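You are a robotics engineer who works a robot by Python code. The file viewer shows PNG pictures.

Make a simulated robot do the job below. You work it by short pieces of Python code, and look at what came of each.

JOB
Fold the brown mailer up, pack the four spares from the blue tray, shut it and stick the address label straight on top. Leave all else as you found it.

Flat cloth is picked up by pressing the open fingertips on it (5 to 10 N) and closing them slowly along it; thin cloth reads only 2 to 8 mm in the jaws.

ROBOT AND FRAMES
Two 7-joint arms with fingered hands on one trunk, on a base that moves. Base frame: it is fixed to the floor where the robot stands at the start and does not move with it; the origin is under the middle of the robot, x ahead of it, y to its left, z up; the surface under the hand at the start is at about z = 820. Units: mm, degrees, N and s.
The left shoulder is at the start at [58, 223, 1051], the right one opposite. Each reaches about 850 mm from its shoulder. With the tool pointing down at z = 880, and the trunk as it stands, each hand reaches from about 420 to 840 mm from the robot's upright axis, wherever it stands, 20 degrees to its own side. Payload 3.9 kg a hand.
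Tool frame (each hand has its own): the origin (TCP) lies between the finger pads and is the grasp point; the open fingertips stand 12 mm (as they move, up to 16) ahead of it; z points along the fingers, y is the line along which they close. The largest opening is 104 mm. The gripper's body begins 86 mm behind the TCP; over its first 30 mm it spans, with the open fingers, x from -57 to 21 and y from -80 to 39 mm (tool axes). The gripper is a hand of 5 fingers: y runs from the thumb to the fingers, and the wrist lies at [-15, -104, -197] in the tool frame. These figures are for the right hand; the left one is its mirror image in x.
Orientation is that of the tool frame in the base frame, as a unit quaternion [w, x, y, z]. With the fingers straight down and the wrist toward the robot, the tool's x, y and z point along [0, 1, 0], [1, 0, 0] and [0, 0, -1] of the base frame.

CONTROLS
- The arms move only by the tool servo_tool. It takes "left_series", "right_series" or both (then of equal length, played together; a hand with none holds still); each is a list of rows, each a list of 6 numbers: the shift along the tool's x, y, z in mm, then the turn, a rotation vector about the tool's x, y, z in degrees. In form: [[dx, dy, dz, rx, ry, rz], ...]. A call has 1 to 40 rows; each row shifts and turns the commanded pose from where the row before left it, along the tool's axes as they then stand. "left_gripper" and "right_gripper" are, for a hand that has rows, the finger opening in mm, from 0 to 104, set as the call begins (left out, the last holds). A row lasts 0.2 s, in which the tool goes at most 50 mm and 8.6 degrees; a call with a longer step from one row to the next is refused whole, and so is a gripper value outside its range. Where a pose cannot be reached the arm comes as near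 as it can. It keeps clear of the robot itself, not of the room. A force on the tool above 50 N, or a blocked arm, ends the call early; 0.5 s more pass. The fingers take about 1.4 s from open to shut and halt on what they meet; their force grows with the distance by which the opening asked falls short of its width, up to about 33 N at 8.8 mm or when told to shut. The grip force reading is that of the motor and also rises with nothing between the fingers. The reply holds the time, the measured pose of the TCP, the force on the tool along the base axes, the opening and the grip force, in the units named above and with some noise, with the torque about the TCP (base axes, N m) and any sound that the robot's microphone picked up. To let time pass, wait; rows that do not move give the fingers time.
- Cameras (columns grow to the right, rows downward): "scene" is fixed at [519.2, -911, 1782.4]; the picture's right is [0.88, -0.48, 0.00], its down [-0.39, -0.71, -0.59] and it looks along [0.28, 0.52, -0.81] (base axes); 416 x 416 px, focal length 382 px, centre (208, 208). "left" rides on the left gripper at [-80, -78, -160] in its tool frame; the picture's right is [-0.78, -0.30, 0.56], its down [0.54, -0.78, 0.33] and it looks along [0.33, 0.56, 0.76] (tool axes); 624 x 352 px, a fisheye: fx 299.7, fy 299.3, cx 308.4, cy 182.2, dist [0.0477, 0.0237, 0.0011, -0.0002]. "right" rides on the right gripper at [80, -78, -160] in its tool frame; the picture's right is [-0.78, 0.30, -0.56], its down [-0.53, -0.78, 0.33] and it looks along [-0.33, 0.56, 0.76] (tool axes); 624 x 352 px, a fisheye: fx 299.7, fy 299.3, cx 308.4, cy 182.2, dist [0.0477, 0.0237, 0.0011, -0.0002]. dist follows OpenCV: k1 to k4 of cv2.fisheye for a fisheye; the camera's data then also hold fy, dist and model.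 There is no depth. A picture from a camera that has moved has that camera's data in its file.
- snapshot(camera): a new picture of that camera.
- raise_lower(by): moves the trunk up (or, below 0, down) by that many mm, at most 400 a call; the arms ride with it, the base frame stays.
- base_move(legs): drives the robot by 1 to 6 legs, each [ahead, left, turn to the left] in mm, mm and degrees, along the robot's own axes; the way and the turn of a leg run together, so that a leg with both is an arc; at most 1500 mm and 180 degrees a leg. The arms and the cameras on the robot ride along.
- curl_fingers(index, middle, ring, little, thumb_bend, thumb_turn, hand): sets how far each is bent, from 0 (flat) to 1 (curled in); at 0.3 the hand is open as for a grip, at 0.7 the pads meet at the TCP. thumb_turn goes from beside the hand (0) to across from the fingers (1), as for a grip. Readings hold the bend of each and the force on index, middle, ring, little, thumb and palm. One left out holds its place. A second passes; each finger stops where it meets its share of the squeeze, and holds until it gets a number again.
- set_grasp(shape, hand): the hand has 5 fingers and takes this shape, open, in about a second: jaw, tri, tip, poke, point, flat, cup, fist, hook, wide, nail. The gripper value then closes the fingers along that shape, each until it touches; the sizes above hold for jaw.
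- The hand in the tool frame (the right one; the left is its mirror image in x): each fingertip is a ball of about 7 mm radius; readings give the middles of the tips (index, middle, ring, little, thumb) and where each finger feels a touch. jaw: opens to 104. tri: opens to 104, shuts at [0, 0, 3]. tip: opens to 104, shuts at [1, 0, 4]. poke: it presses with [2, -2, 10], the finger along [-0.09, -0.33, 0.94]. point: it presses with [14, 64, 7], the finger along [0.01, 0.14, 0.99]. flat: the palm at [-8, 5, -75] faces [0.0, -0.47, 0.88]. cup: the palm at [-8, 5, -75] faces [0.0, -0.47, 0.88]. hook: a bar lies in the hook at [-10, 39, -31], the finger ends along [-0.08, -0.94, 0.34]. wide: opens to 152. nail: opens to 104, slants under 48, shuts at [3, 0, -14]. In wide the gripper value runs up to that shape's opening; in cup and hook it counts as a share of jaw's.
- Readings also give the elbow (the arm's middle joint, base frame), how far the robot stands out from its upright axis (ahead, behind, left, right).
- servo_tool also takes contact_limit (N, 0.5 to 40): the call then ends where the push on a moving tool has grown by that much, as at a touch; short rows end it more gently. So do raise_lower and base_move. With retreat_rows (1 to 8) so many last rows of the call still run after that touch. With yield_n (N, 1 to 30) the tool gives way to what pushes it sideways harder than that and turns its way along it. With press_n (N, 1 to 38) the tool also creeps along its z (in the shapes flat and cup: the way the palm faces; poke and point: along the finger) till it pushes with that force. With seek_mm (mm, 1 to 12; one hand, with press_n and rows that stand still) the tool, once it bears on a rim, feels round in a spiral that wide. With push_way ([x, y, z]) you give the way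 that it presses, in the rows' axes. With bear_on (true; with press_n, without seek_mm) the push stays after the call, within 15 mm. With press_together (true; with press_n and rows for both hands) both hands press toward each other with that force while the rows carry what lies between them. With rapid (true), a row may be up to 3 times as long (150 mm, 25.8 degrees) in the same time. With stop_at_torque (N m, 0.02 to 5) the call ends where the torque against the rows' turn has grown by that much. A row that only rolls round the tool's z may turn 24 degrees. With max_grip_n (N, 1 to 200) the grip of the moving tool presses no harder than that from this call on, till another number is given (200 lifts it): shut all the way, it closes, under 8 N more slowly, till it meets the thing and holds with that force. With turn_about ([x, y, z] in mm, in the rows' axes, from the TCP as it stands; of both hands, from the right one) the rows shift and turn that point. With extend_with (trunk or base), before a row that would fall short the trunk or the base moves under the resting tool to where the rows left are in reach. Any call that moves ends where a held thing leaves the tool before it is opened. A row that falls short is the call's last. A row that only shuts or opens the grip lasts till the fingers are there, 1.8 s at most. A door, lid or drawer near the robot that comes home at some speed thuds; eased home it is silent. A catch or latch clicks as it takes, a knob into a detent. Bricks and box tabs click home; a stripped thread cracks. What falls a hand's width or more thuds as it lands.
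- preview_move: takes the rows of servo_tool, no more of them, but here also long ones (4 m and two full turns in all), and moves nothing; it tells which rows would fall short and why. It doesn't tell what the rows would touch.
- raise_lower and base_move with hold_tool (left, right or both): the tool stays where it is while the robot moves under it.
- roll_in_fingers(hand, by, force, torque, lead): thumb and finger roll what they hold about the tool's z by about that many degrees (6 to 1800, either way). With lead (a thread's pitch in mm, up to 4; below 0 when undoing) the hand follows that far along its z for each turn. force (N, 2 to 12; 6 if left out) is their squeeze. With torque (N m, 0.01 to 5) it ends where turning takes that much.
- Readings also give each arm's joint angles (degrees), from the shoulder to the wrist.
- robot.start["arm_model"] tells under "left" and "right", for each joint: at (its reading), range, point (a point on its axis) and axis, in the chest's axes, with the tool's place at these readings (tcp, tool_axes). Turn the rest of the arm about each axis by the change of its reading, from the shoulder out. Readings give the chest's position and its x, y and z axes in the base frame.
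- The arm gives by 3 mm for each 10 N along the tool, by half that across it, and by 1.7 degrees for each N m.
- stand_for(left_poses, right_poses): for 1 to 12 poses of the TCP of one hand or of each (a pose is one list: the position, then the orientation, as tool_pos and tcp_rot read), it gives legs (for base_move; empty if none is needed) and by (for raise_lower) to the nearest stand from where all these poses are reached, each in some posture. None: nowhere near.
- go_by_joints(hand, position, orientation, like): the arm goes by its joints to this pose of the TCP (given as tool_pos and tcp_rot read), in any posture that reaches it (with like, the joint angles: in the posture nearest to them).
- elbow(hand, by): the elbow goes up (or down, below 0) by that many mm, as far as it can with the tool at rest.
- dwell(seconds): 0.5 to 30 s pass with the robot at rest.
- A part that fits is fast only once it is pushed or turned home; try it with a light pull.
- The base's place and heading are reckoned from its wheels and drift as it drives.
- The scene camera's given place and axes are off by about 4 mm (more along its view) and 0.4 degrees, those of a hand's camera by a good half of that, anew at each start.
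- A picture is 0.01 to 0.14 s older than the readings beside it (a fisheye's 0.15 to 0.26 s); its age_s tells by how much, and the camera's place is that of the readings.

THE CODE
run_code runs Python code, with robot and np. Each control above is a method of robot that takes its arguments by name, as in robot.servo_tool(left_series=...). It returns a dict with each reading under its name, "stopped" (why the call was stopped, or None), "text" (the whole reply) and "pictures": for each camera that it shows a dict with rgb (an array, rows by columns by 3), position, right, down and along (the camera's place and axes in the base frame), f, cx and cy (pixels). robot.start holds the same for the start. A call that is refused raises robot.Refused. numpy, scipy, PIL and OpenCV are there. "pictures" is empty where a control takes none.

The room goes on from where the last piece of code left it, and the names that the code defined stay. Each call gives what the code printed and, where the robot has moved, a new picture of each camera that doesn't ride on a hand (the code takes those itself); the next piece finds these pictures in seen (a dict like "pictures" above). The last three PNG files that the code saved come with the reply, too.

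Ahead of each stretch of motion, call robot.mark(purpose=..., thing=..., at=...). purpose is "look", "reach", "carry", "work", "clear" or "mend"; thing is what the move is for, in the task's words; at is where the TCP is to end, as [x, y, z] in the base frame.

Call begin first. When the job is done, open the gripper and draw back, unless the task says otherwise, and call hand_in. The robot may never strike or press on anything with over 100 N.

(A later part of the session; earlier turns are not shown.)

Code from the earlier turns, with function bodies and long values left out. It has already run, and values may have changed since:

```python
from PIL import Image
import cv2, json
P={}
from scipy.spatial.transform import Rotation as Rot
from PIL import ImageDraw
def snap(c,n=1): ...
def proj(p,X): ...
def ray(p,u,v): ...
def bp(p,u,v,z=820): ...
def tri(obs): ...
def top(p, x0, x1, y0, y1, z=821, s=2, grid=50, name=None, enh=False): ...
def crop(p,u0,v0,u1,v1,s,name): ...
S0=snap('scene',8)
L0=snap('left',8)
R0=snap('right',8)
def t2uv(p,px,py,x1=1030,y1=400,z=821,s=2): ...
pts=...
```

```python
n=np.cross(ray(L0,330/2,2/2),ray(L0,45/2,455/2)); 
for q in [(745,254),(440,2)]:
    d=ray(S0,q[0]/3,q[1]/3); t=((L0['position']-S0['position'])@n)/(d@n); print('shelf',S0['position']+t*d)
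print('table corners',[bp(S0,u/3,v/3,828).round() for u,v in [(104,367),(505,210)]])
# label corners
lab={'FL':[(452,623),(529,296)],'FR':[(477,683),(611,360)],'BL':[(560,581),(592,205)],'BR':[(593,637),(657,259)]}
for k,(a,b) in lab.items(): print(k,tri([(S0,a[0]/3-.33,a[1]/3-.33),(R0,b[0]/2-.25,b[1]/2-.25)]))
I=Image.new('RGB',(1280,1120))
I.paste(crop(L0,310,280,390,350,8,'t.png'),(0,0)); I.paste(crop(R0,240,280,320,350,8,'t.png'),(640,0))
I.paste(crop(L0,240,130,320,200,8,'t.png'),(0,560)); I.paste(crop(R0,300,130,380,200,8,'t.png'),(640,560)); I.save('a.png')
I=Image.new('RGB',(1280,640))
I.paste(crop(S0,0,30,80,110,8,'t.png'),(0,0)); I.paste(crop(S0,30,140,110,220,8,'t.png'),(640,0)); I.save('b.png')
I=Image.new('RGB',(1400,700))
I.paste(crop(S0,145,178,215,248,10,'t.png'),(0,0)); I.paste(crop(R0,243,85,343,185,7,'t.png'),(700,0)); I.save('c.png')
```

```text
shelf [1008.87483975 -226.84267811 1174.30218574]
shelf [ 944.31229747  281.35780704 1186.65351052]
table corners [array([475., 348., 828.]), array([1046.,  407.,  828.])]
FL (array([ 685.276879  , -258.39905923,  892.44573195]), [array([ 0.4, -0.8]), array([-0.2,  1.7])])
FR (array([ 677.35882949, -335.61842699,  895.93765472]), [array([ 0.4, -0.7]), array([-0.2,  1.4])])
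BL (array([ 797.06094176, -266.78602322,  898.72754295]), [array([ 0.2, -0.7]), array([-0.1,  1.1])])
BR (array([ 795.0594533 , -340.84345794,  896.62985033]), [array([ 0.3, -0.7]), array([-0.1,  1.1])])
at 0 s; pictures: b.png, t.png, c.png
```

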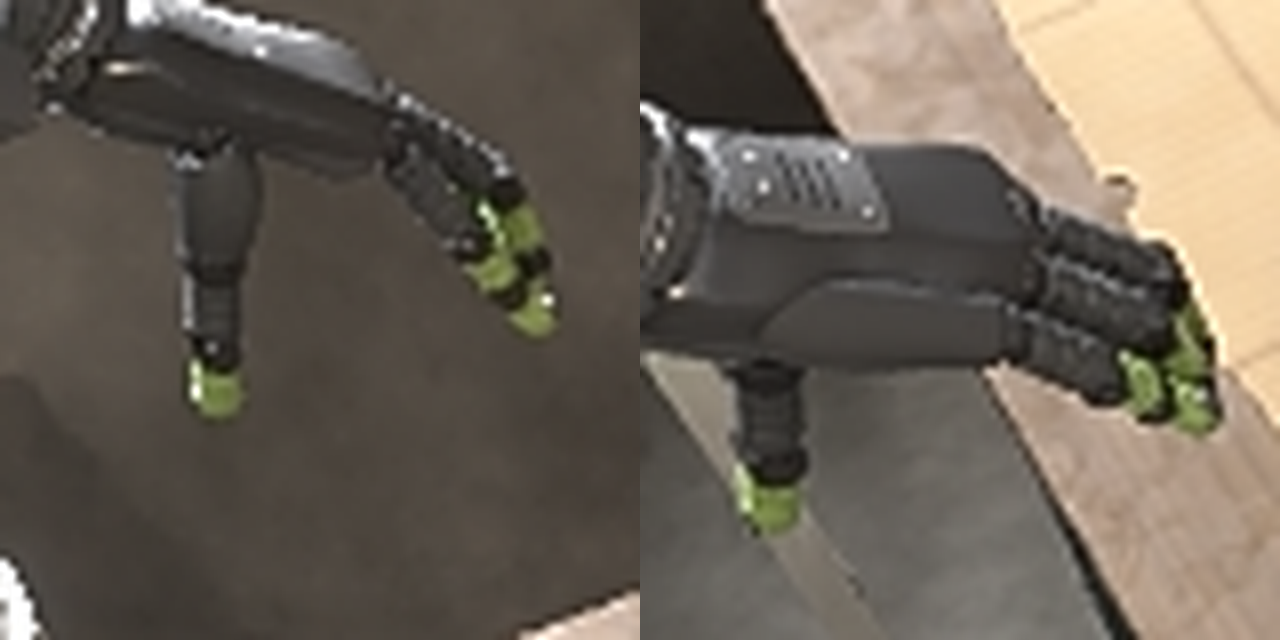

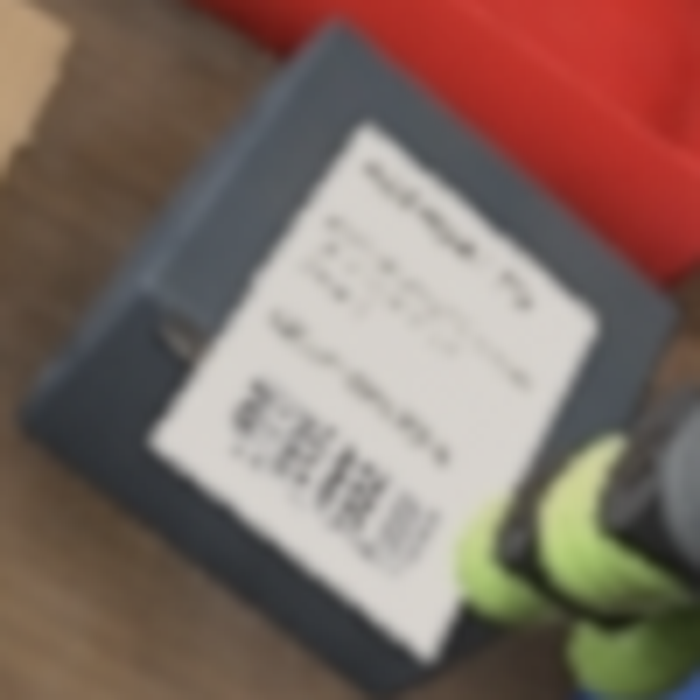

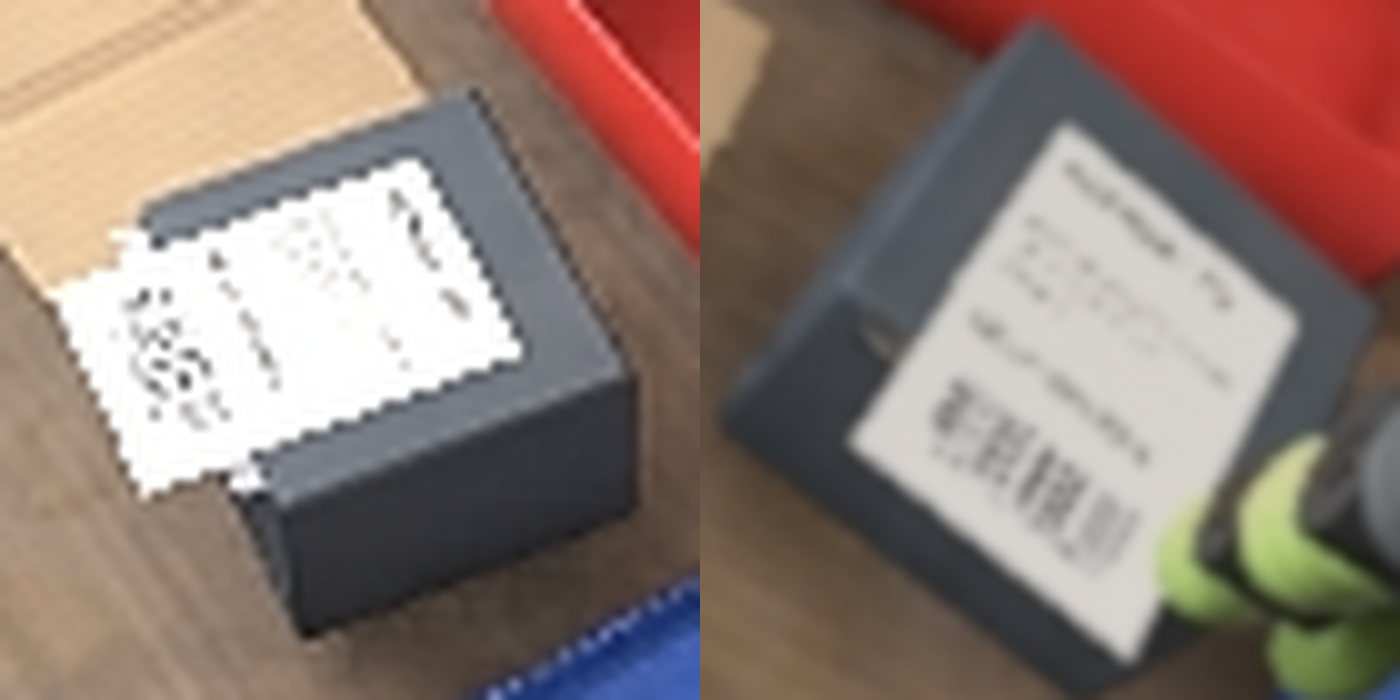

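View /workdir/runs/start0/a.png

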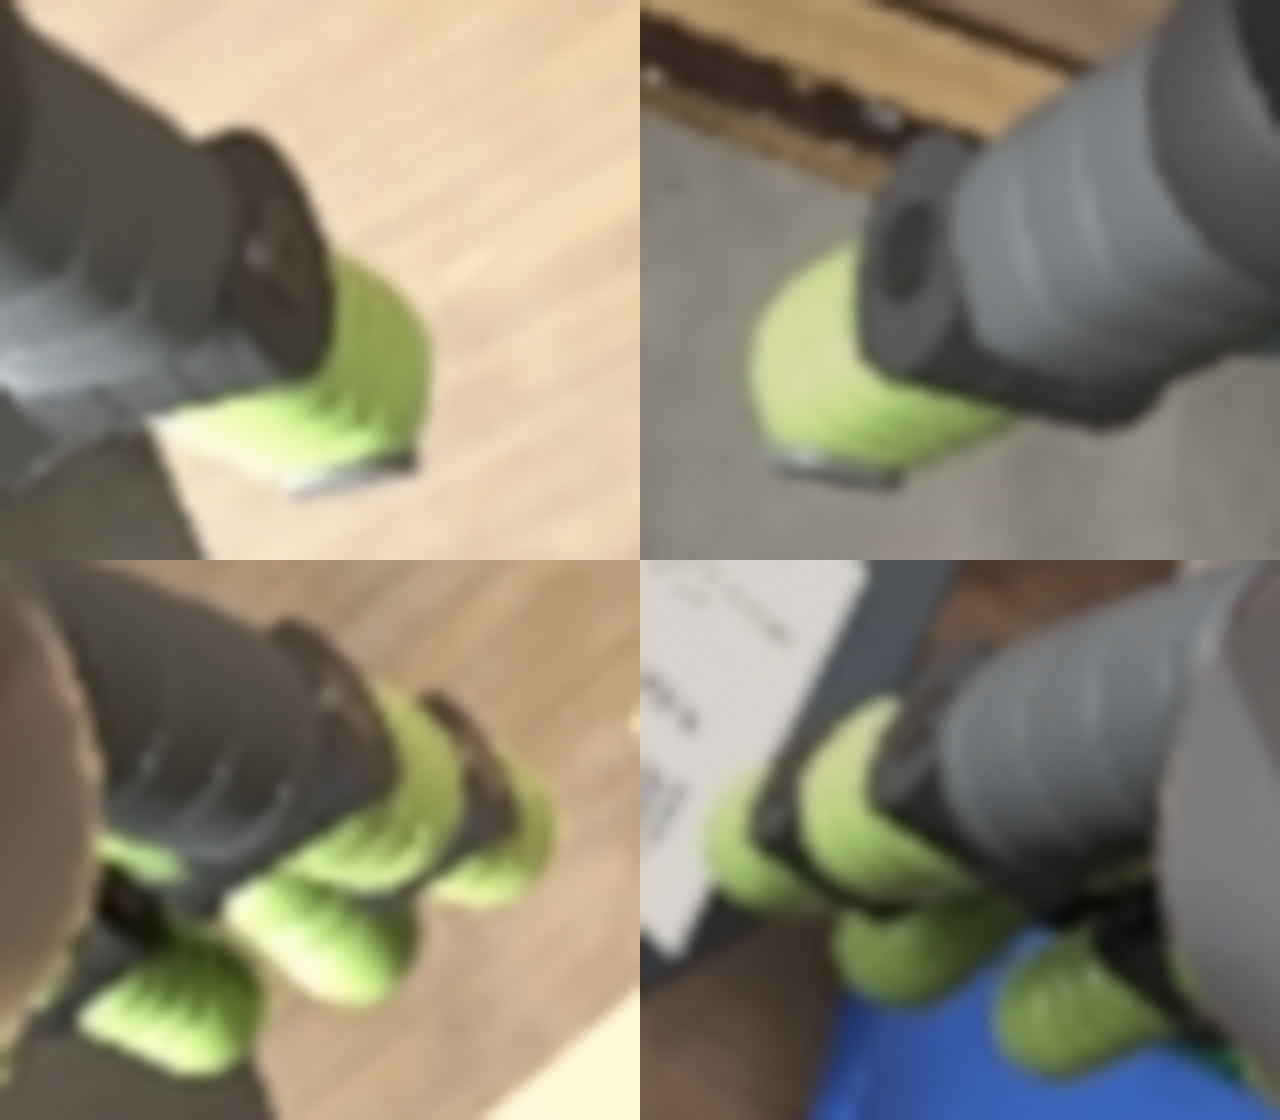

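```python
st=robot.start
def q2R(q): return Rot.from_quat([q[1],q[2],q[3],q[0]]).as_matrix()
def R2q(R):
    q=Rot.from_matrix(R).as_quat(); return [float(q[3]),float(q[0]),float(q[1]),float(q[2])]
def pose(r,h): return np.array(r[h+'_tool_pos'],float),q2R(r[h+'_tcp_rot'])
p,R=pose(st,'right')
def on_plane(pic,u,v,p,R,x):
    o=R.T@(pic['position']-p); d=R.T@ray(pic,u,v); return o+d*(x-o[0])/d[0]
for k,(u,v,x) in {'idx tip':(632,330,6),'idx dip':(650,322,8),'idx pip':(685,305,9),'idx mcp':(770,290,12),'th tip':(532,650,0),'th ip':(560,630,0),'th mcp':(650,580,0),'th base':(780,480,0),'nail a':(512.6,675.6,5),'nail b':(545.8,680,-5),'nail a0':(512.6,675.6,0),'nail b0':(545.8,680,0)}.items():
    print(k,on_plane(R0,u/2-.25,v/2-.25,p,R,x).round(1))
for t in st['right_fingertips']: print(proj(R0,p+R@np.array(t))*2)
def topf(pic,O,ang,u0,u1,v0,v1,z,s=2,grid=25,name=None,enh=0,pts=None):
    a=np.radians(ang); U=np.array([np.cos(a),np.sin(a),0]); V=np.array([-np.sin(a),np.cos(a),0])
    us=u1-(np.arange(int((u1-u0)*s)))/s; vs=v1-(np.arange(int((v1-v0)*s)))/s
    Ug,Vg=np.meshgrid(us,vs,indexing='ij')
    X=np.array([O[0],O[1],z])+Ug[...,None]*U+Vg[...,None]*V
    uv=proj(pic,X).astype(np.float32)
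    im=cv2.remap(pic['rgb'],uv[...,0],uv[...,1],cv2.INTER_CUBIC)
    if enh:
        f=im.astype(float); im=np.clip(f+enh*(f-cv2.GaussianBlur(f,(0,0),4*s)),0,255).astype(np.uint8)
    I=Image.fromarray(im); D=ImageDraw.Draw(I,'RGBA')
    if grid:
        for x in range(int(np.ceil(u0/grid))*grid,int(u1)+1,grid):
            D.line([(0,(u1-x)*s),(I.width,(u1-x)*s)],fill=(0,0,255,45)); D.text((2,(u1-x)*s),str(x),fill=(0,0,255,255))
        for y in range(int(np.ceil(v0/grid))*grid,int(v1)+1,grid):
            D.line([((v1-y)*s,0),((v1-y)*s,I.height)],fill=(0,0,255,45)); D.text(((v1-y)*s+2,2),str(y),fill=(0,0,255,255))
    if name: I.save(name)
    return I
topf(L0,(738,61),4.85,-270,400,-320,320,830,name='a.png',enh=2)
topf(S0,(738,61),4.85,-270,400,-320,320,830,name='b.png',enh=1)
print(st['text'][:1500])
```

```text
idx tip [ 6.  64.9 11.4]
idx dip [ 8.  58.6 -5.8]
idx pip [  9.   53.5 -28.7]
idx mcp [ 12.   30.8 -74.3]
th tip [ -0.  -59.   10.1]
th ip [  0.  -52.   -2.6]
th mcp [  0.  -37.9 -38.9]
th base [  0.  -17.8 -76.2]
nail a [  5.  -68.6   5.9]
nail b [ -5.  -66.3   4.9]
nail a0 [  0.  -68.   16.7]
nail b0 [  0.  -66.9  -4.7]
[638.89020071 334.10181812]
[670.05253707 358.62609753]
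[710.93912202 378.60179882]
[769.80829366 386.51540808]
[543.7974964  651.43177624]
time_s: 0.0
left_tool_pos: [576.2, 202.2, 1096.7]
left_tcp_rot: [-0.001, 0.707, 0.708, -0.001]
left_wrist_force: [0.9, 0.2, -0.2]
left_torque: [-0.01, -0.04, -0.02]
left_gripper_width: 103.5
left_finger_force: 0.1
left_shape: jaw
left_bend: [0.3, 0.3, 0.3, 0.3, 0.3, 0.97]
left_finger forces: [0.0, 0.0, 0.1, 0.1, 0.0, 0.0]
left_fingertips: [[-6.5, 57.3, 3.0], [10.9, 59.2, 3.5], [28.2, 60.0, 0.1], [42.6, 56.8, -18.8], [-0.2, -60.0, 1.1]]
left_joint angles: [98.5, 28.7, -38.5, 88.8, 52.7, -114.9, 36.3]
left_elbow: [350.8, 370.9, 1059.3]
right_tool_pos: [505.2, -271.2, 1082.9]
right_tcp_rot: [-0.001, 0.707, 0.707, -0.001]
right_wrist_force: [1.3, 0.9, -0.1]
right_torque: [-0.01, -0.02, -0.01]
right_gripper_width: 103.6
right_finger_force: 0.0
right_shape: jaw
right_bend: [0.3, 0.3, 0.3, 0.3, 0.3, 0.97]
right_finger forces: [0.0, 0.0, 0.0, 0.0, 0.1, 0.0]
right_fingertips: [[6.1, 58.3, 3.2], [-10.4, 58.3, 4.2], [-28.3, 58.7, -0.1], [-42.6, 56.8, -19.0], [0.0, -59.0, 2.0]]
right_joint angles: [98.8, 48.8, -41.9, 105.0, -110.1, 111.9, -138.1]
right_elbow: [283.4, -461.7, 1062.1]
trunk travel left (down, up): [-175.0, 216.0]
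robot x, y, heading: [-1.8, -2.7, -0.0]
stands out: [652.0, 423.0, 449.0, 542.0]
chest position: [21.1, -0.6, 1056.9]
chest axes: [[0.9856, 0.0001, -0.1689], [0.0, 1.0, 0.0005], [0.1689, -0.0005, 0.9856]]
at 0 s; pictures: a.png, b.png
```

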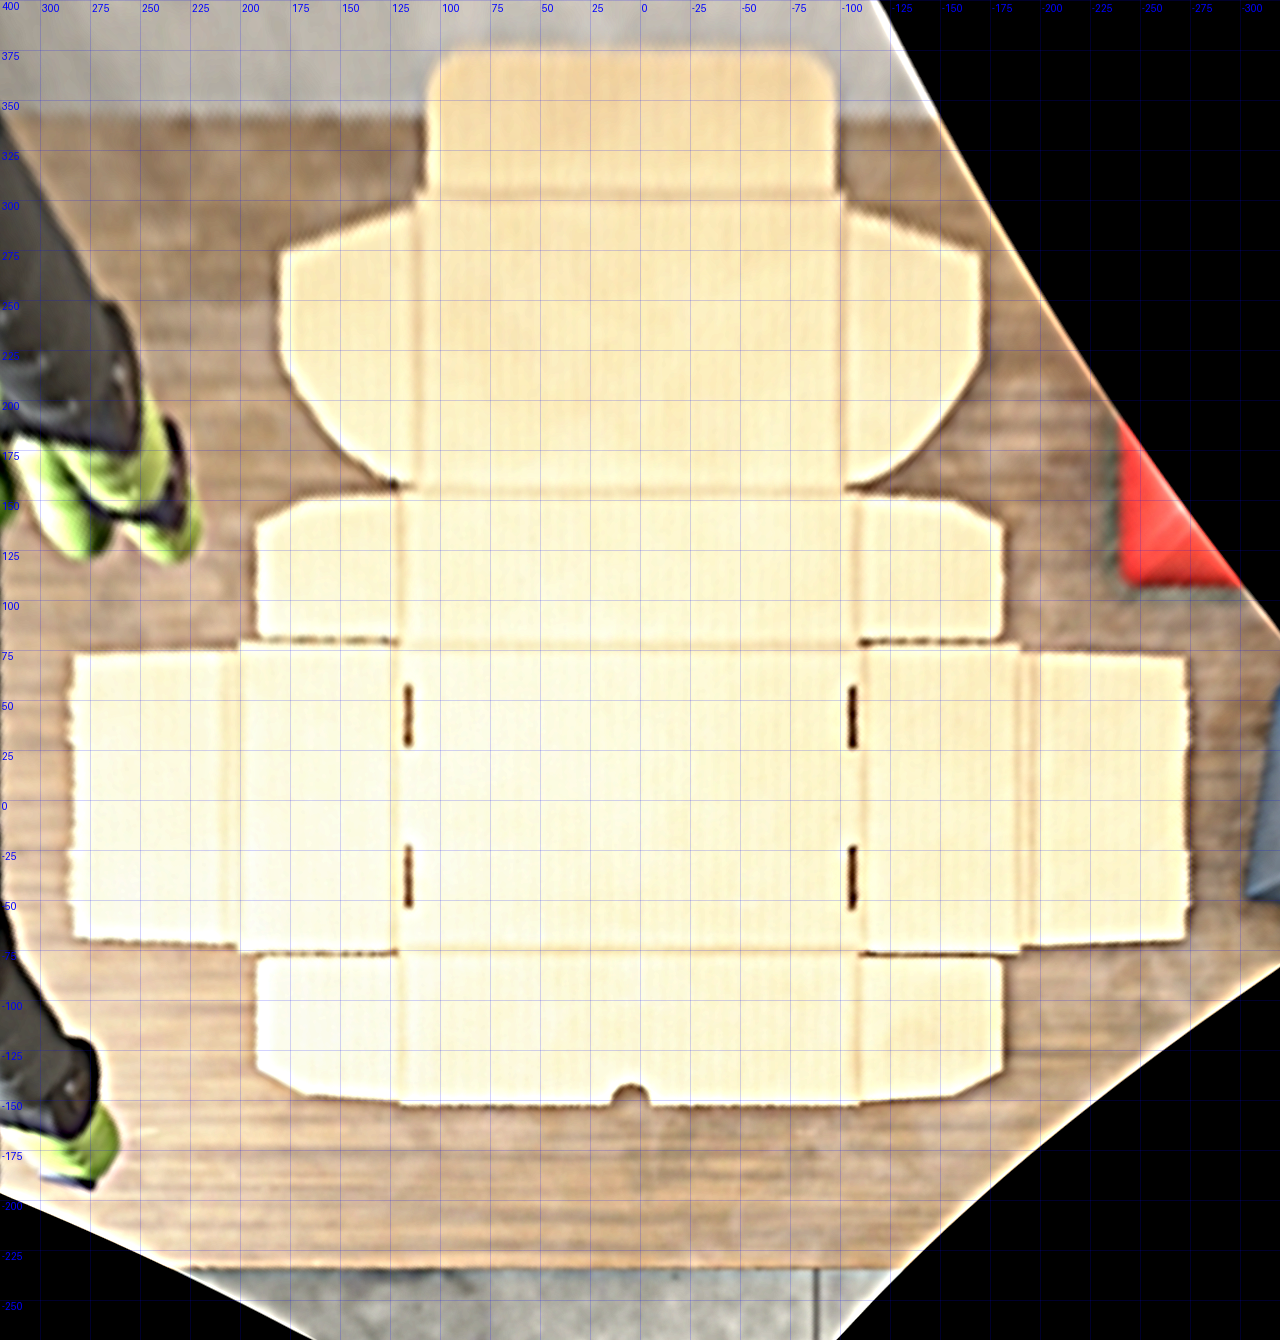

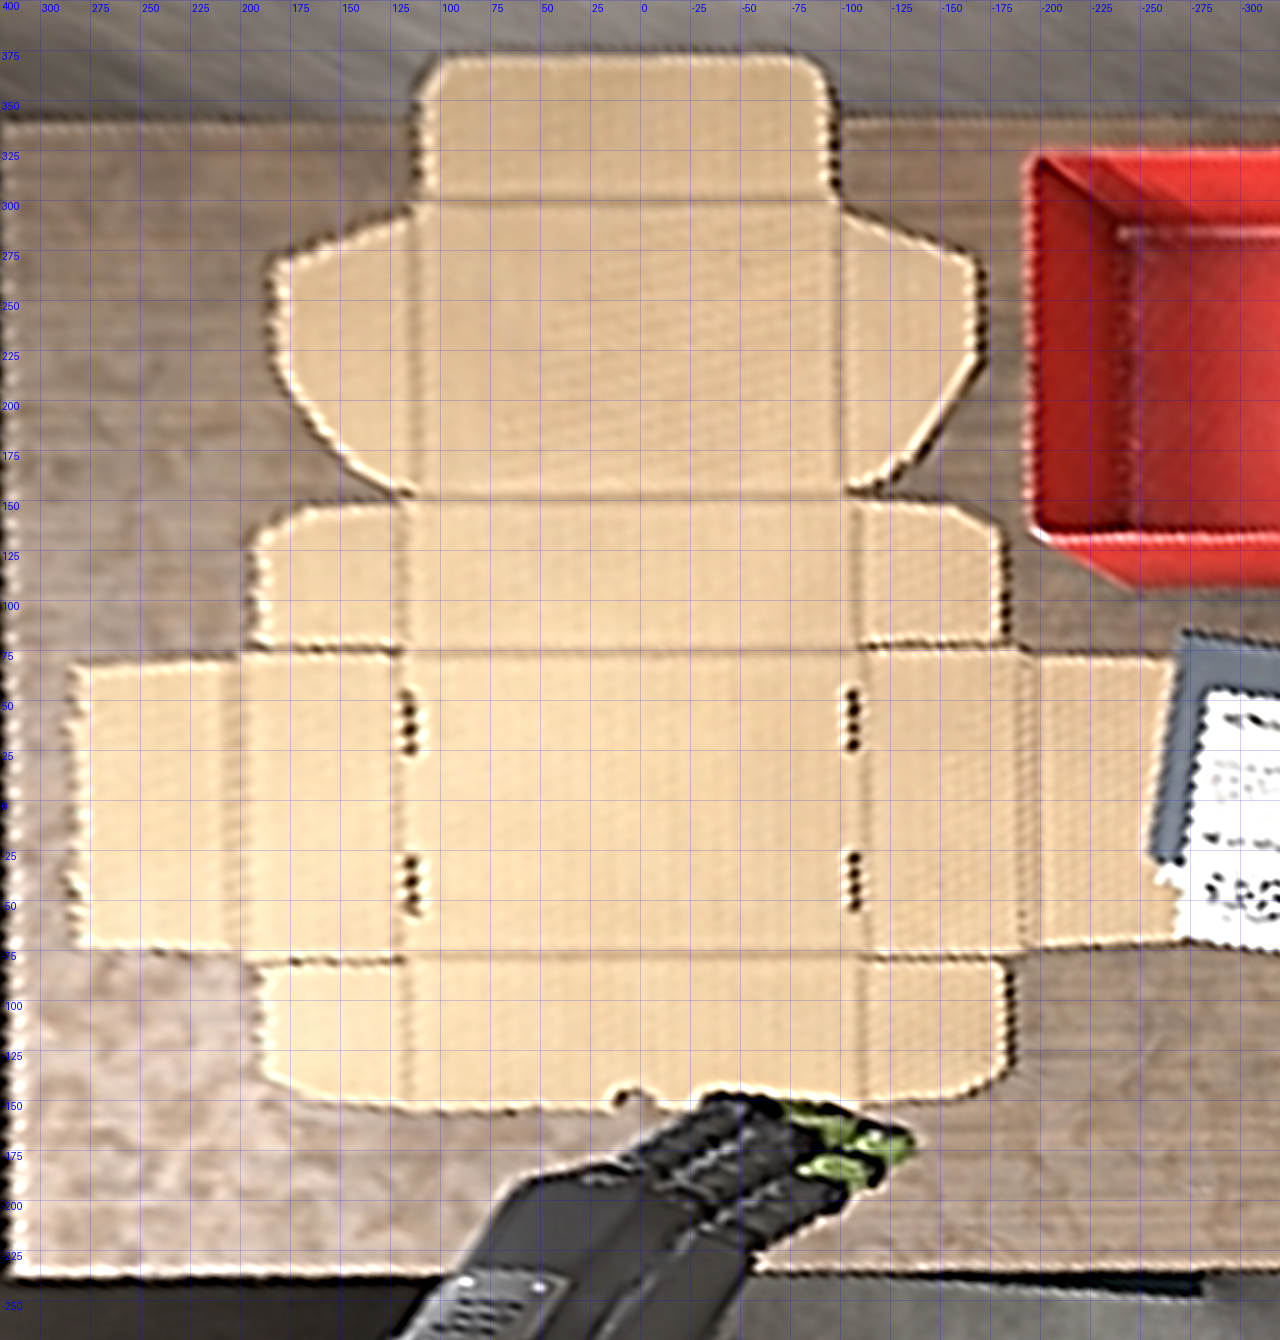

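```python
from scipy.optimize import least_squares
AM=st['arm_model']
def fk(h,q,chest):
    m=AM[h]; Rr=np.eye(3); t=np.zeros(3); pts=[]
    for i in range(7):
        a=np.array(m['axis'][i]); a=a/np.linalg.norm(a); c=np.array(m['point'][i])
        pts.append(Rr@c+t)
        Ri=Rot.from_rotvec(a*np.radians(q[i]-m['at'][i])).as_matrix()
        t=t+Rr@(c-Ri@c); Rr=Rr@Ri
    cp,cR=chest
    return cp+cR@(Rr@np.array(m['tcp'])+t), cR@Rr@np.array(m['tool_axes']).T, [cp+cR@x for x in pts]
def chest_of(r): return np.array(r['chest position'],float),np.array(r['chest axes']).T
def ik(h,p,R,q0,chest,w=0.02):
    rg=np.array(AM[h]['range']); q0=np.clip(q0,rg[:,0]+.5,rg[:,1]-.5)
    def f(q):
        pp,RR,_=fk(h,q,chest)
        return np.r_[pp-p,np.degrees(Rot.from_matrix(R.T@RR).as_rotvec())*3,w*(q-q0)]
    s=least_squares(f,q0,bounds=(rg[:,0],rg[:,1]),max_nfev=60)
    e=f(s.x); return s.x,np.linalg.norm(e[:3]),np.linalg.norm(e[3:6])/3
ANG=4.85; a_=np.radians(ANG)
U=np.array([np.cos(a_),np.sin(a_),0]); V=np.array([-np.sin(a_),np.cos(a_),0]); W=np.array([0,0,1.])
RD=np.array([[0,1,0],[1,0,0],[0,0,-1.]]).T
def ori(yaw=0,pitch=0,roll=0,ang=None):
    # yaw: heading of tool y rel. to the box's depth axis; pitch: tool z tilted ahead; roll: about the heading (+: tool z tilts to the heading's left)
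    ang=ANG if ang is None else ang
    return Rot.from_euler('z',ang+yaw,degrees=True).as_matrix()@Rot.from_euler('x',roll,degrees=True).as_matrix()@Rot.from_euler('y',-pitch,degrees=True).as_matrix()@RD
print(ori(0,50,0,0).round(2), ori(0,0,20,0).round(2))
C=np.array([738,61,830.])+0.7*U+5*V
def B(u,v,w=0): return C+u*U+v*V+w*W
def toB(X): d=np.asarray(X)-C; return np.array([d@U,d@V,d[2]])
ch=chest_of(st); print(fk('left',st['left_joint angles'],ch)[:2], C)
TH=np.array([0,-60,2.])
def test(h,pt,R,off=np.zeros(3),ch=ch,lab=''):
    p=pt-R@off; q,e,er=ik(h,p,R,np.array(st[h+'_joint angles']),ch)
    print(lab,h,p.round(),q.round(),round(e,1),round(er,1),'elbow',fk(h,q,ch)[2][3].round(),'wrist',fk(h,q,ch)[2][5].round())
    return q
for du in (0,-130,-190):
    print('du',du)
    test('right',B(du,-20,5),ori(60,0),lab='hold')
    test('right',B(du,-20,5),ori(30,20),lab='hold')
    test('left',B(du-135,70,-15),ori(-20,50),TH,lab='front')
    test('left',B(du+210,165,10),ori(-45,55),TH,lab='wing')
    test('left',B(du,280,10),ori(-80,55),TH,lab='side')
```

```text
[[ 0.    0.64  0.77]
 [ 1.    0.    0.  ]
 [ 0.    0.77 -0.64]] [[ 0.    1.    0.  ]
 [ 0.94  0.    0.34]
 [ 0.34  0.   -0.94]]
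(array([ 573.67742143,  202.18754128, 1097.78449335]), array([[-1.80265372e-03,  9.99919260e-01, -8.42448694e-04],
       [ 9.99999667e-01,  1.79209797e-03, -6.02287315e-04],
       [-6.37695080e-04, -8.42215587e-04, -9.99920893e-01]])) [738.27475654  66.04128048 830.        ]
du 0
hold right [740.  46. 835.] [ 106.    6. -114.   57.  -90.   28. -172.] 29.9 23.6 elbow [ 385. -237. 1082.] wrist [ 598.  -35. 1007.]
hold right [740.  46. 835.] [  81.    6.  -63.   53. -127.   41. -172.] 0.0 0.0 elbow [ 371. -242.  955.] wrist [613. -61. 985.]
front left [634. 115. 862.] [ 38.  29. -34. 109.  -7. -38.  44.] 0.0 0.0 elbow [211. 370. 801.] wrist [427. 186. 909.]
wing left [959. 227. 890.] [ 88.  11. -64.   7.  -7.  27.  68.] 85.6 19.5 elbow [378. 267. 994.] wrist [674. 307. 941.]
side left [723. 313. 890.] [  84.   28.  -30.    7.  126.  -88. -100.] 28.5 12.4 elbow [346. 369. 990.] wrist [611. 503. 933.]
du -130
hold right [610.  35. 835.] [ 108.   17. -107.   80.  -90.   38. -172.] 10.8 9.9 elbow [ 374. -303. 1091.] wrist [ 536.  -55. 1027.]
hold right [610.  35. 835.] [  70.   21.  -62.   95. -145.   57. -147.] 0.0 0.0 elbow [ 335. -324.  906.] wrist [483. -72. 985.]
front left [504. 104. 862.] [ 40.  47. -58. 134. -26. -58.  73.] 0.0 0.0 elbow [187. 452. 855.] wrist [297. 175. 909.]
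wing left [829. 216. 890.] [  84.   14.  -25.    8.  128.  -50. -103.] 5.4 1.9 elbow [370. 296. 982.] wrist [659. 364. 920.]
side left [593. 302. 890.] [  59.   24.   20.   48.   95. -106.  -77.] 0.0 0.0 elbow [295. 364. 873.] wrist [551. 520. 918.]
du -190
hold right [551.  30. 835.] [ 107.   23. -104.   91.  -90.   42. -172.] 4.3 4.0 elbow [ 366. -331. 1086.] wrist [ 503.  -66. 1031.]
hold right [551.  30. 835.] [  67.   25.  -63.  109. -150.   63. -140.] 0.0 0.0 elbow [ 319. -347.  895.] wrist [423. -77. 985.]
front left [444.  99. 862.] [ 44.  51. -71. 144. -35. -69.  79.] 0.0 0.0 elbow [187. 467. 873.] wrist [238. 170. 909.]
wing left [769. 211. 890.] [ 61.  15.   1.  51.  90. -51. -74.] 0.0 0.0 elbow [316. 308. 867.] wrist [610. 365. 918.]
side left [534. 297. 890.] [  48.   19.   31.   70.   95. -110.  -66.] 0.0 0.0 elbow [263. 340. 823.] wrist [491. 515. 918.]
at 0 s; pictures: none, as the robot has not moved
```

```python
def gam(p,g): 
    q=dict(p); q['rgb']=(255*(p['rgb']/255.)**g).astype(np.uint8); return q
crop(gam(S0,0.6),0,0,170,260,5,'a.png')
crop(gam(L0,0.6),0,0,400,352,3,'b.png')
crop(gam(S0,0.6),0,200,170,416,5,'c.png')
print(bp(S0,65,231,0), bp(S0,98,236,0), bp(S0,69,325,100),bp(S0,69,325,0))
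for u in (380,420,460,500):
    d=ray(S0,437/3,225/3); t=(u-toB(S0['position'])[0])/(d@U); print(u,toB(S0['position']+t*d).round(),(S0['position']+t*d).round())
```

```text
[368.39736204 467.69163333   0.        ] [518.06270909 349.49303929   0.        ] [ 251.78299163 -106.20610829  100.        ] [235.88801966 -58.3700472    0.        ]
380 [ 380.  670. -250.] [1060.  766.  580.]
420 [ 420.  766. -320.] [1092.  864.  510.]
460 [ 460.  861. -391.] [1124.  963.  439.]
500 [ 500.  957. -462.] [1156. 1061.  368.]
at 0 s; pictures: a.png, b.png, c.png
```

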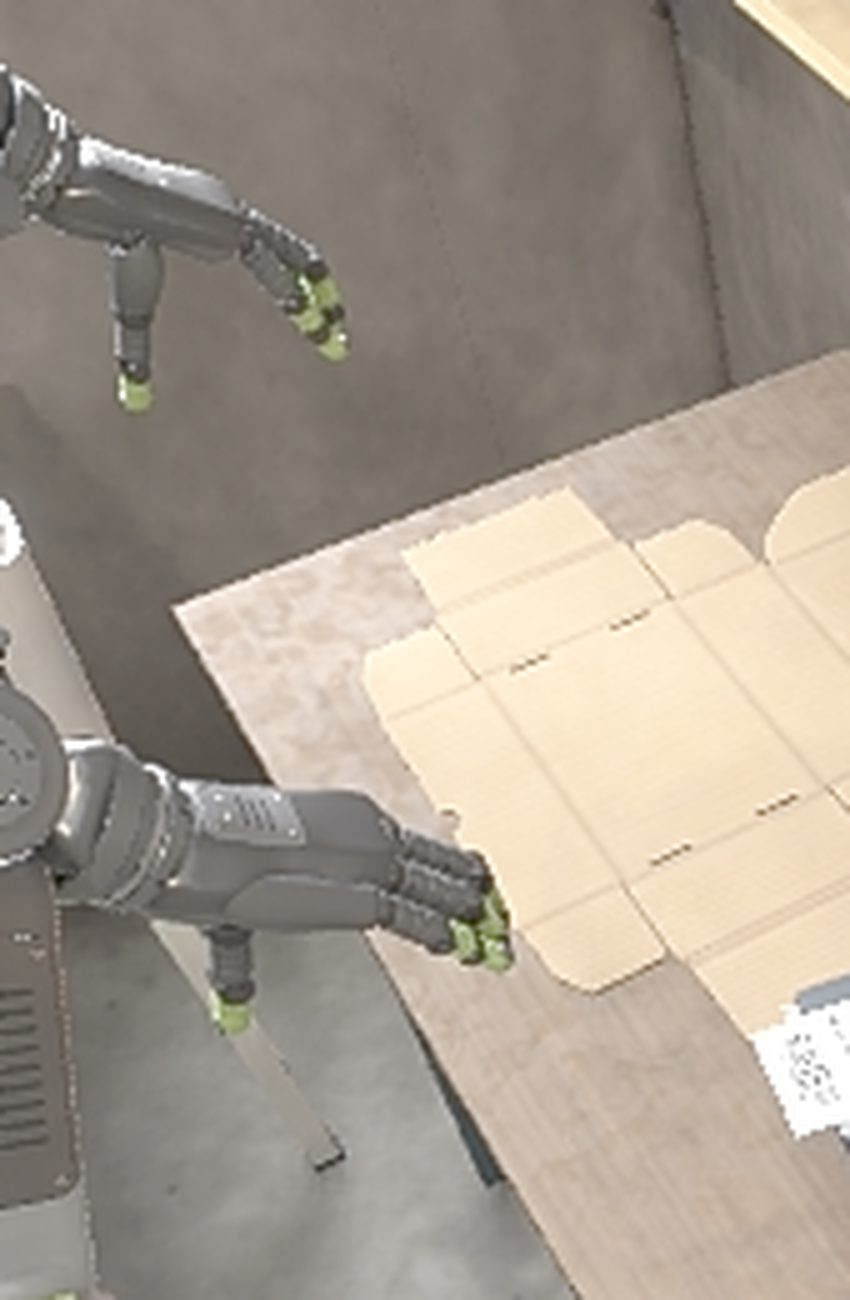

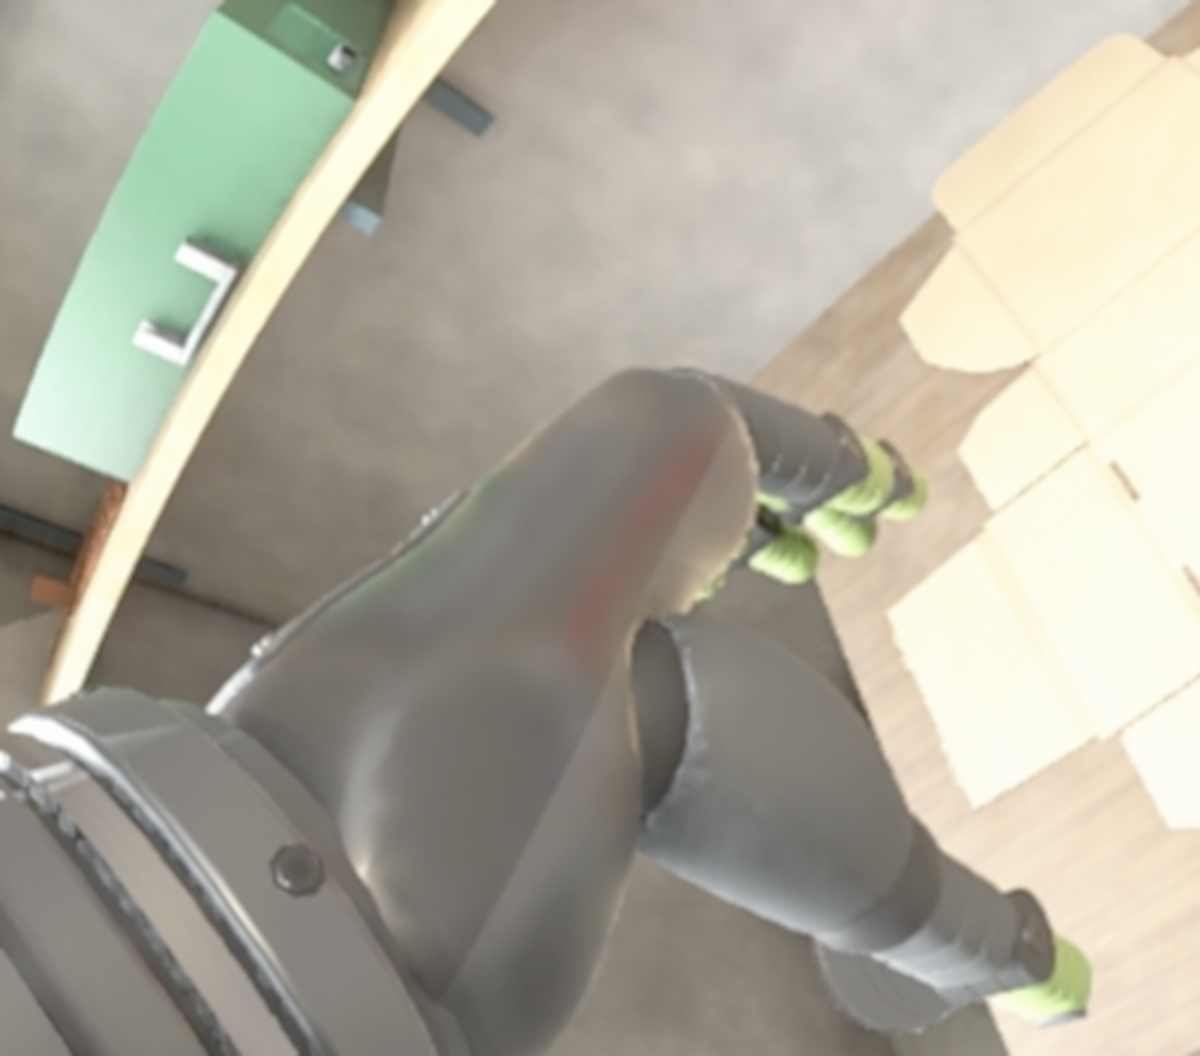

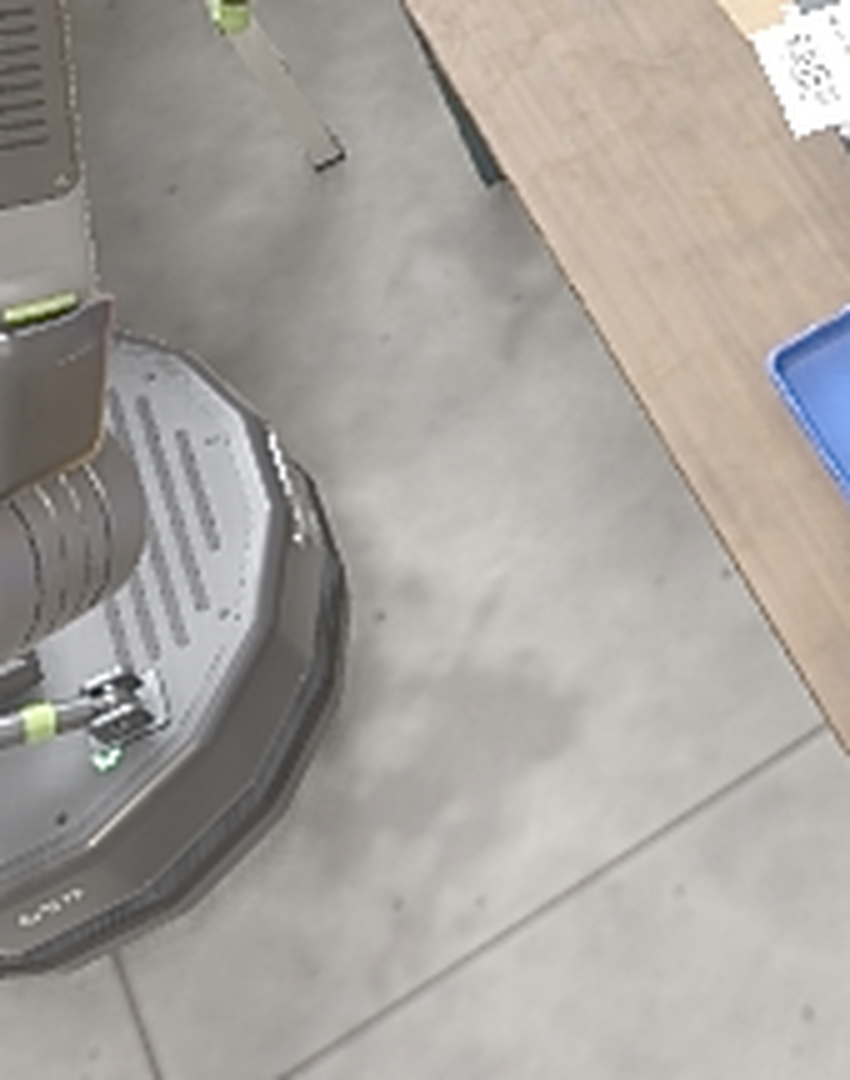

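```python
def rows_to(p0,R0,wps,step=45,astep=8.0,nmin=None):
    rows=[]; p=p0.copy(); R=R0.copy()
    for wp in wps:
        p1,R1=wp[0],wp[1]
        rv=Rot.from_matrix(R.T@R1).as_rotvec()
        n=int(max(1,np.ceil(np.linalg.norm(p1-p)/step),np.ceil(np.degrees(np.linalg.norm(rv))/astep)))
        if len(wp)>2: n=max(n,wp[2])
        d=(p1-p)/n
        for i in range(n):
            rows.append([float(x) for x in np.r_[R.T@d,np.degrees(rv/n)]]); p=p+d; R=R@Rot.from_rotvec(rv/n).as_matrix()
    return rows
def best_ik(h,p,R,ch,branch):
    out=[]
    rg=np.array(AM[h]['range'])
    for q3 in (-80,-40,0):
        for q5 in (-120,-40,40,120):
            q0=np.array([60,30,q3,90,q5,70*branch,0.])
            for q7 in (-100,60):
                q0[6]=q7
                q,e,er=ik(h,p,R,q0,ch,w=0.005)
                if e<1 and er<.5 and q[5]*branch>-5: out.append((np.minimum(q-rg[:,0],rg[:,1]-q)[[2,4,5,6]].min(),q))
    out.sort(key=lambda x:-x[0])
    return [(round(m),q.round().astype(int).tolist(),fk(h,q,ch)[2][3].round().tolist()) for m,q in out[:1]]
for lab,pt,R in [('hold0 y30',B(0,-10,11),ori(30,0)),('hold0 y15',B(0,-10,11),ori(15,0)),('hold1',B(-125,-10,11),ori(30,0)),('hold2',B(-189,180,11),ori(30,0)),('hold2 y45',B(-189,150,11),ori(45,0)),('pinchR',B(-189,75,35),ori(90,0)),('pinchR2',B(-189,-115,35),ori(90,0))]:
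    for br in (1,-1): print(lab,br,best_ik('right',pt,R,ch,br))
p,R=pose(st,'right')
for yaw in (15,30):
    r=robot.preview_move(right_series=rows_to(p,R,[(B(0,-10,60),ori(yaw)),(B(0,-10,11),ori(yaw)),(B(-125,-10,11),ori(yaw)),(B(-189,180,11),ori(yaw))]))
    print(r['text'])
```

```text
hold0 y30 1 []
hold0 y30 -1 []
hold0 y15 1 [(0, [96, -17, -68, 10, -118, 54, -172], [366.0, -111.0, 1041.0])]
hold0 y15 -1 [(62, [98, -18, -81, 8, 77, -53, 7], [364.0, -106.0, 1044.0])]
hold1 1 [(27, [102, 14, -96, 77, -107, 53, -145], [380.0, -285.0, 1062.0])]
hold1 -1 [(49, [88, 13, -75, 77, 59, -66, 28], [376.0, -279.0, 993.0])]
hold2 1 [(45, [106, -13, -101, 65, -108, 56, -127], [371.0, -130.0, 1081.0])]
hold2 -1 [(48, [94, -12, -85, 65, 56, -67, 47], [372.0, -133.0, 1023.0])]
hold2 y45 1 [(24, [103, -5, -98, 70, -103, 51, -148], [382.0, -175.0, 1069.0])]
hold2 y45 -1 [(55, [94, -5, -85, 70, 66, -60, 29], [382.0, -176.0, 1022.0])]
pinchR 1 [(41, [109, 2, -106, 60, -46, 55, 130], [382.0, -215.0, 1101.0])]
pinchR -1 [(49, [97, 3, -83, 60, 109, -66, -42], [386.0, -220.0, 1040.0])]
pinchR2 1 [(47, [101, 29, -90, 74, -59, 68, 124], [354.0, -365.0, 1057.0])]
pinchR2 -1 [(41, [94, 29, -79, 74, 112, -74, -53], [354.0, -362.0, 1027.0])]
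every row is in reach
right fingertips at the last pose, as now bent (base frame): [[587.0, 256.0, 839.0], [594.0, 240.0, 839.0], [599.0, 224.0, 843.0], [602.0, 209.0, 862.0], [479.0, 210.0, 840.0]]
right hand would fall short: row 10 (row 10: joint 7 at its end (1 is at the shoulder); short by 40.0 mm and 3.0 degrees; another posture of the arm reaches the last pose; with extend_with the robot looks for a place from which the rows are in reach)
right fingertips at the last pose, as now bent (base frame): [[578.0, 268.0, 840.0], [589.0, 255.0, 839.0], [598.0, 241.0, 843.0], [605.0, 227.0, 862.0], [485.0, 196.0, 840.0]]
at 0 s; pictures: scene
```

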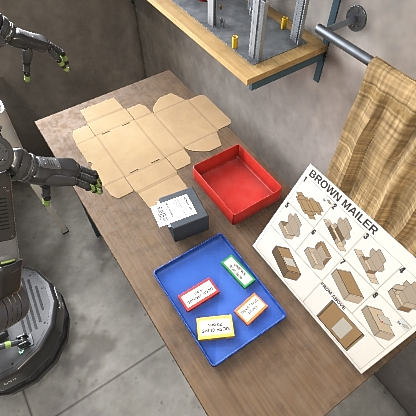

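```python
LAST={}
def show(r,hs=('left','right'),full=False):
    LAST['r']=r
    print('t',r.get('time_s'),'stopped:',r.get('stopped'))
    for h in hs:
        p,R=pose(r,h)
        print(' ',h,'pos',p,'B',toB(p).round(1),'F',r[h+'_wrist_force'],'T',r[h+'_torque'],'w',r[h+'_gripper_width'],'ff',r[h+'_finger forces'],'q',np.round(r[h+'_joint angles']).astype(int).tolist(),'elb',r[h+'_elbow'])
    keys=set(st.keys())
    extra={k:v for k,v in r.items() if k not in keys}
    if extra: print('  extra',extra)
    lines=[l for l in r['text'].split('\n') if l.split(':')[0] not in r]
    if lines: print('  txt',lines)
    return r
def tips(r,h):
    p,R=pose(r,h); return p+np.array(r[h+'_fingertips'])@R.T
def now(): 
    r=robot.snapshot(camera='scene'); return r
robot.mark(purpose='reach',thing='front wall of the brown mailer',at=[440,330,850])
r=show(robot.set_grasp(shape='flat',hand='left'),['left'])
print(r['left_fingertips'],r['left_bend'])
print(now().keys())
L1=snap('left'); crop(L1,0,0,624,352,2,'a.png')
```

```text
t 0.9 stopped: None
  left pos [ 576.6  202.1 1096.6] B [-149.6  149.2  266.6] F [0.4, -0.3, -0.6] T [0.02, 0.02, -0.02] w 0.1 ff [0.1, 0.1, 0.0, 0.0, 0.0, 0.0] q [99, 29, -39, 89, 53, -115, 36] elb [350.6, 369.9, 1060.3]
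[[-10.4, 93.8, -21.0], [9.9, 104.1, -16.1], [32.2, 95.2, -20.4], [52.6, 71.9, -31.2], [-48.3, 50.6, -44.9]] [0.01, 0.02, 0.02, 0.05, 0.34, 0.2]
dict_keys(['stopped', 'text', 'taken', 'pictures'])
at 1 s; pictures: scene, a.png
```

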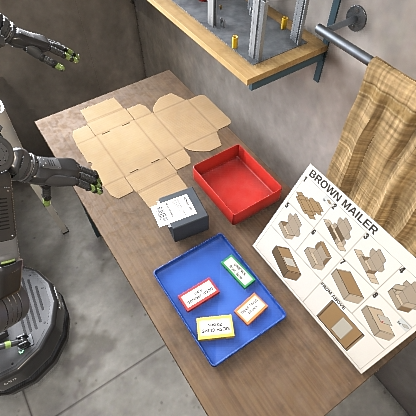

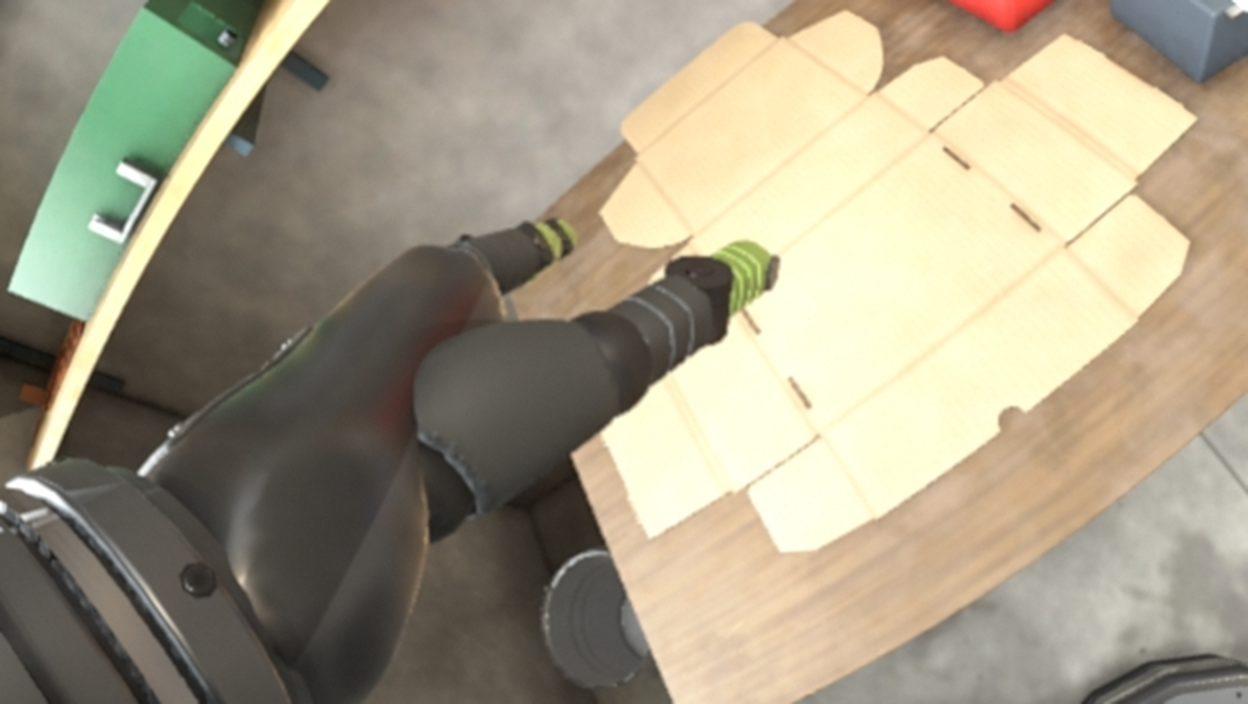

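```python
print('table corner',toB(bp(L1,572/2-.25,455/2-.25,828)).round(1),'left edge',toB(bp(L1,672/2-.25,698/2-.25,828)).round(1), toB(bp(S0,104/3-.33,367/3-.33,828)).round(1), toB(bp(S0,505/3-.33,210/3-.33,828)).round(1))
MT=np.array([9.9,104.1,-16.1]); IT=np.array([-10.4,93.8,-21.0])
ch2=(ch[0]+np.array([45,115,0]),ch[1])
def chain(h,poses,q,ch,labs=None):
    for i,(p,R) in enumerate(poses):
        q,e,er=ik(h,p,R,q,ch); pts=fk(h,q,ch)[2]
        print(i,p.round(),q.round().astype(int),round(e,1),round(er,1),'elb',pts[3].round(),'wr',pts[5].round())
    return q
def at(pt,R,off): return (pt-R@off,R)
Rf=ori(-50,33); Rb=ori(-62,30)
q=chain('left',[at(B(-290,200,60),ori(-30,20),MT),at(B(-265,175,-14),Rf,MT),at(B(-185,175,55),Rf,MT),at(B(-125,400,120),Rb,IT),at(B(26,327,-20),Rb,IT),at(B(-20,310,100),ori(-72,30),IT),at(B(-160,305,120),ori(-80,25),IT)],np.array(st['left_joint angles']),ch2)
q=chain('right',[(B(10,-10,60),ori(25)),(B(10,-10,11),ori(25)),(B(-115,115,11),ori(25)),(B(-179,195,11),ori(25))],np.array([88,13,-75,77,59,-66,28.]),ch2)
q0=np.array(st['right_joint angles']); q1,_,_=ik('right',B(10,-10,70),ori(25),np.array([88,13,-75,77,59,-66,28.]),ch2)
for s in np.linspace(0,1,9):
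    p,R,_=fk('right',q0+(q1-q0)*s,ch2); print(p.round(),R[:,2].round(2))
```

```text
table corner [ 43.3 316.4  -2. ] left edge [-192.1  317.2   -2. ] [-239.  306.   -2.] [335.4 316.7  -2. ]
0 [345. 271. 839.] [  94   92 -109  144   58  -19   31] 50.6 21.0 elb [ 112.  666. 1044.] wr [296. 438. 965.]
1 [397. 267. 746.] [  91   77 -135  137  118   29  -61] 0.0 0.0 elb [ 189.  654. 1024.] wr [270. 416. 854.]
2 [477. 273. 815.] [ 115   74 -138  133  140   17  -64] 0.0 0.0 elb [ 206.  649. 1064.] wr [350. 422. 923.]
3 [550. 519. 885.] [ 119   82 -121   82  164  -57  -89] 0.0 0.0 elb [ 164.  660. 1061.] wr [ 460.  686. 1004.]
4 [707. 459. 745.] [  78   42  -86   31  164  -65 -101] 0.0 0.0 elb [341. 544. 960.] wr [617. 626. 864.]
5 [674. 442. 865.] [ 91  53 -89  49 158 -69 -89] 0.0 0.0 elb [ 316.  586. 1021.] wr [615. 623. 984.]
6 [544. 433. 891.] [ 96  74 -89  85 150 -66 -80] 0.0 0.0 elb [ 212.  647. 1043.] wr [ 512.  609. 1026.]
0 [749.  57. 890.] [ 94  15 -69  57  68 -66   9] 0.0 0.0 elb [ 423. -177. 1024.] wr [ 666.   -8. 1087.]
1 [749.  57. 841.] [ 89  16 -70  57  66 -62  10] 0.0 0.0 elb [ 419. -179.  999.] wr [ 666.   -8. 1038.]
2 [614. 171. 841.] [ 85  14 -73  89  51 -74  42] 0.0 0.0 elb [ 417. -168.  978.] wr [ 531.  106. 1038.]
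3 [543. 245. 841.] [ 85   4 -76  94  46 -82  55] 0.0 0.0 elb [ 422. -113.  974.] wr [ 460.  180. 1038.]
[ 548. -156. 1085.] [ 0.  0. -1.]
[ 549.  -19. 1105.] [-0.18  0.55 -0.81]
[ 538.   73. 1184.] [-0.39  0.89 -0.23]
[ 571.   97. 1282.] [-0.31  0.82  0.49]
[ 663.   68. 1333.] [0.18 0.43 0.89]
[ 777.   27. 1289.] [0.75 0.01 0.66]
[ 848.    7. 1162.] [ 0.98 -0.21 -0.04]
[ 837.   21. 1010.] [ 0.66 -0.17 -0.73]
[749.  57. 900.] [ 0. -0. -1.]
at 1 s; pictures: none, as the robot has not moved
```

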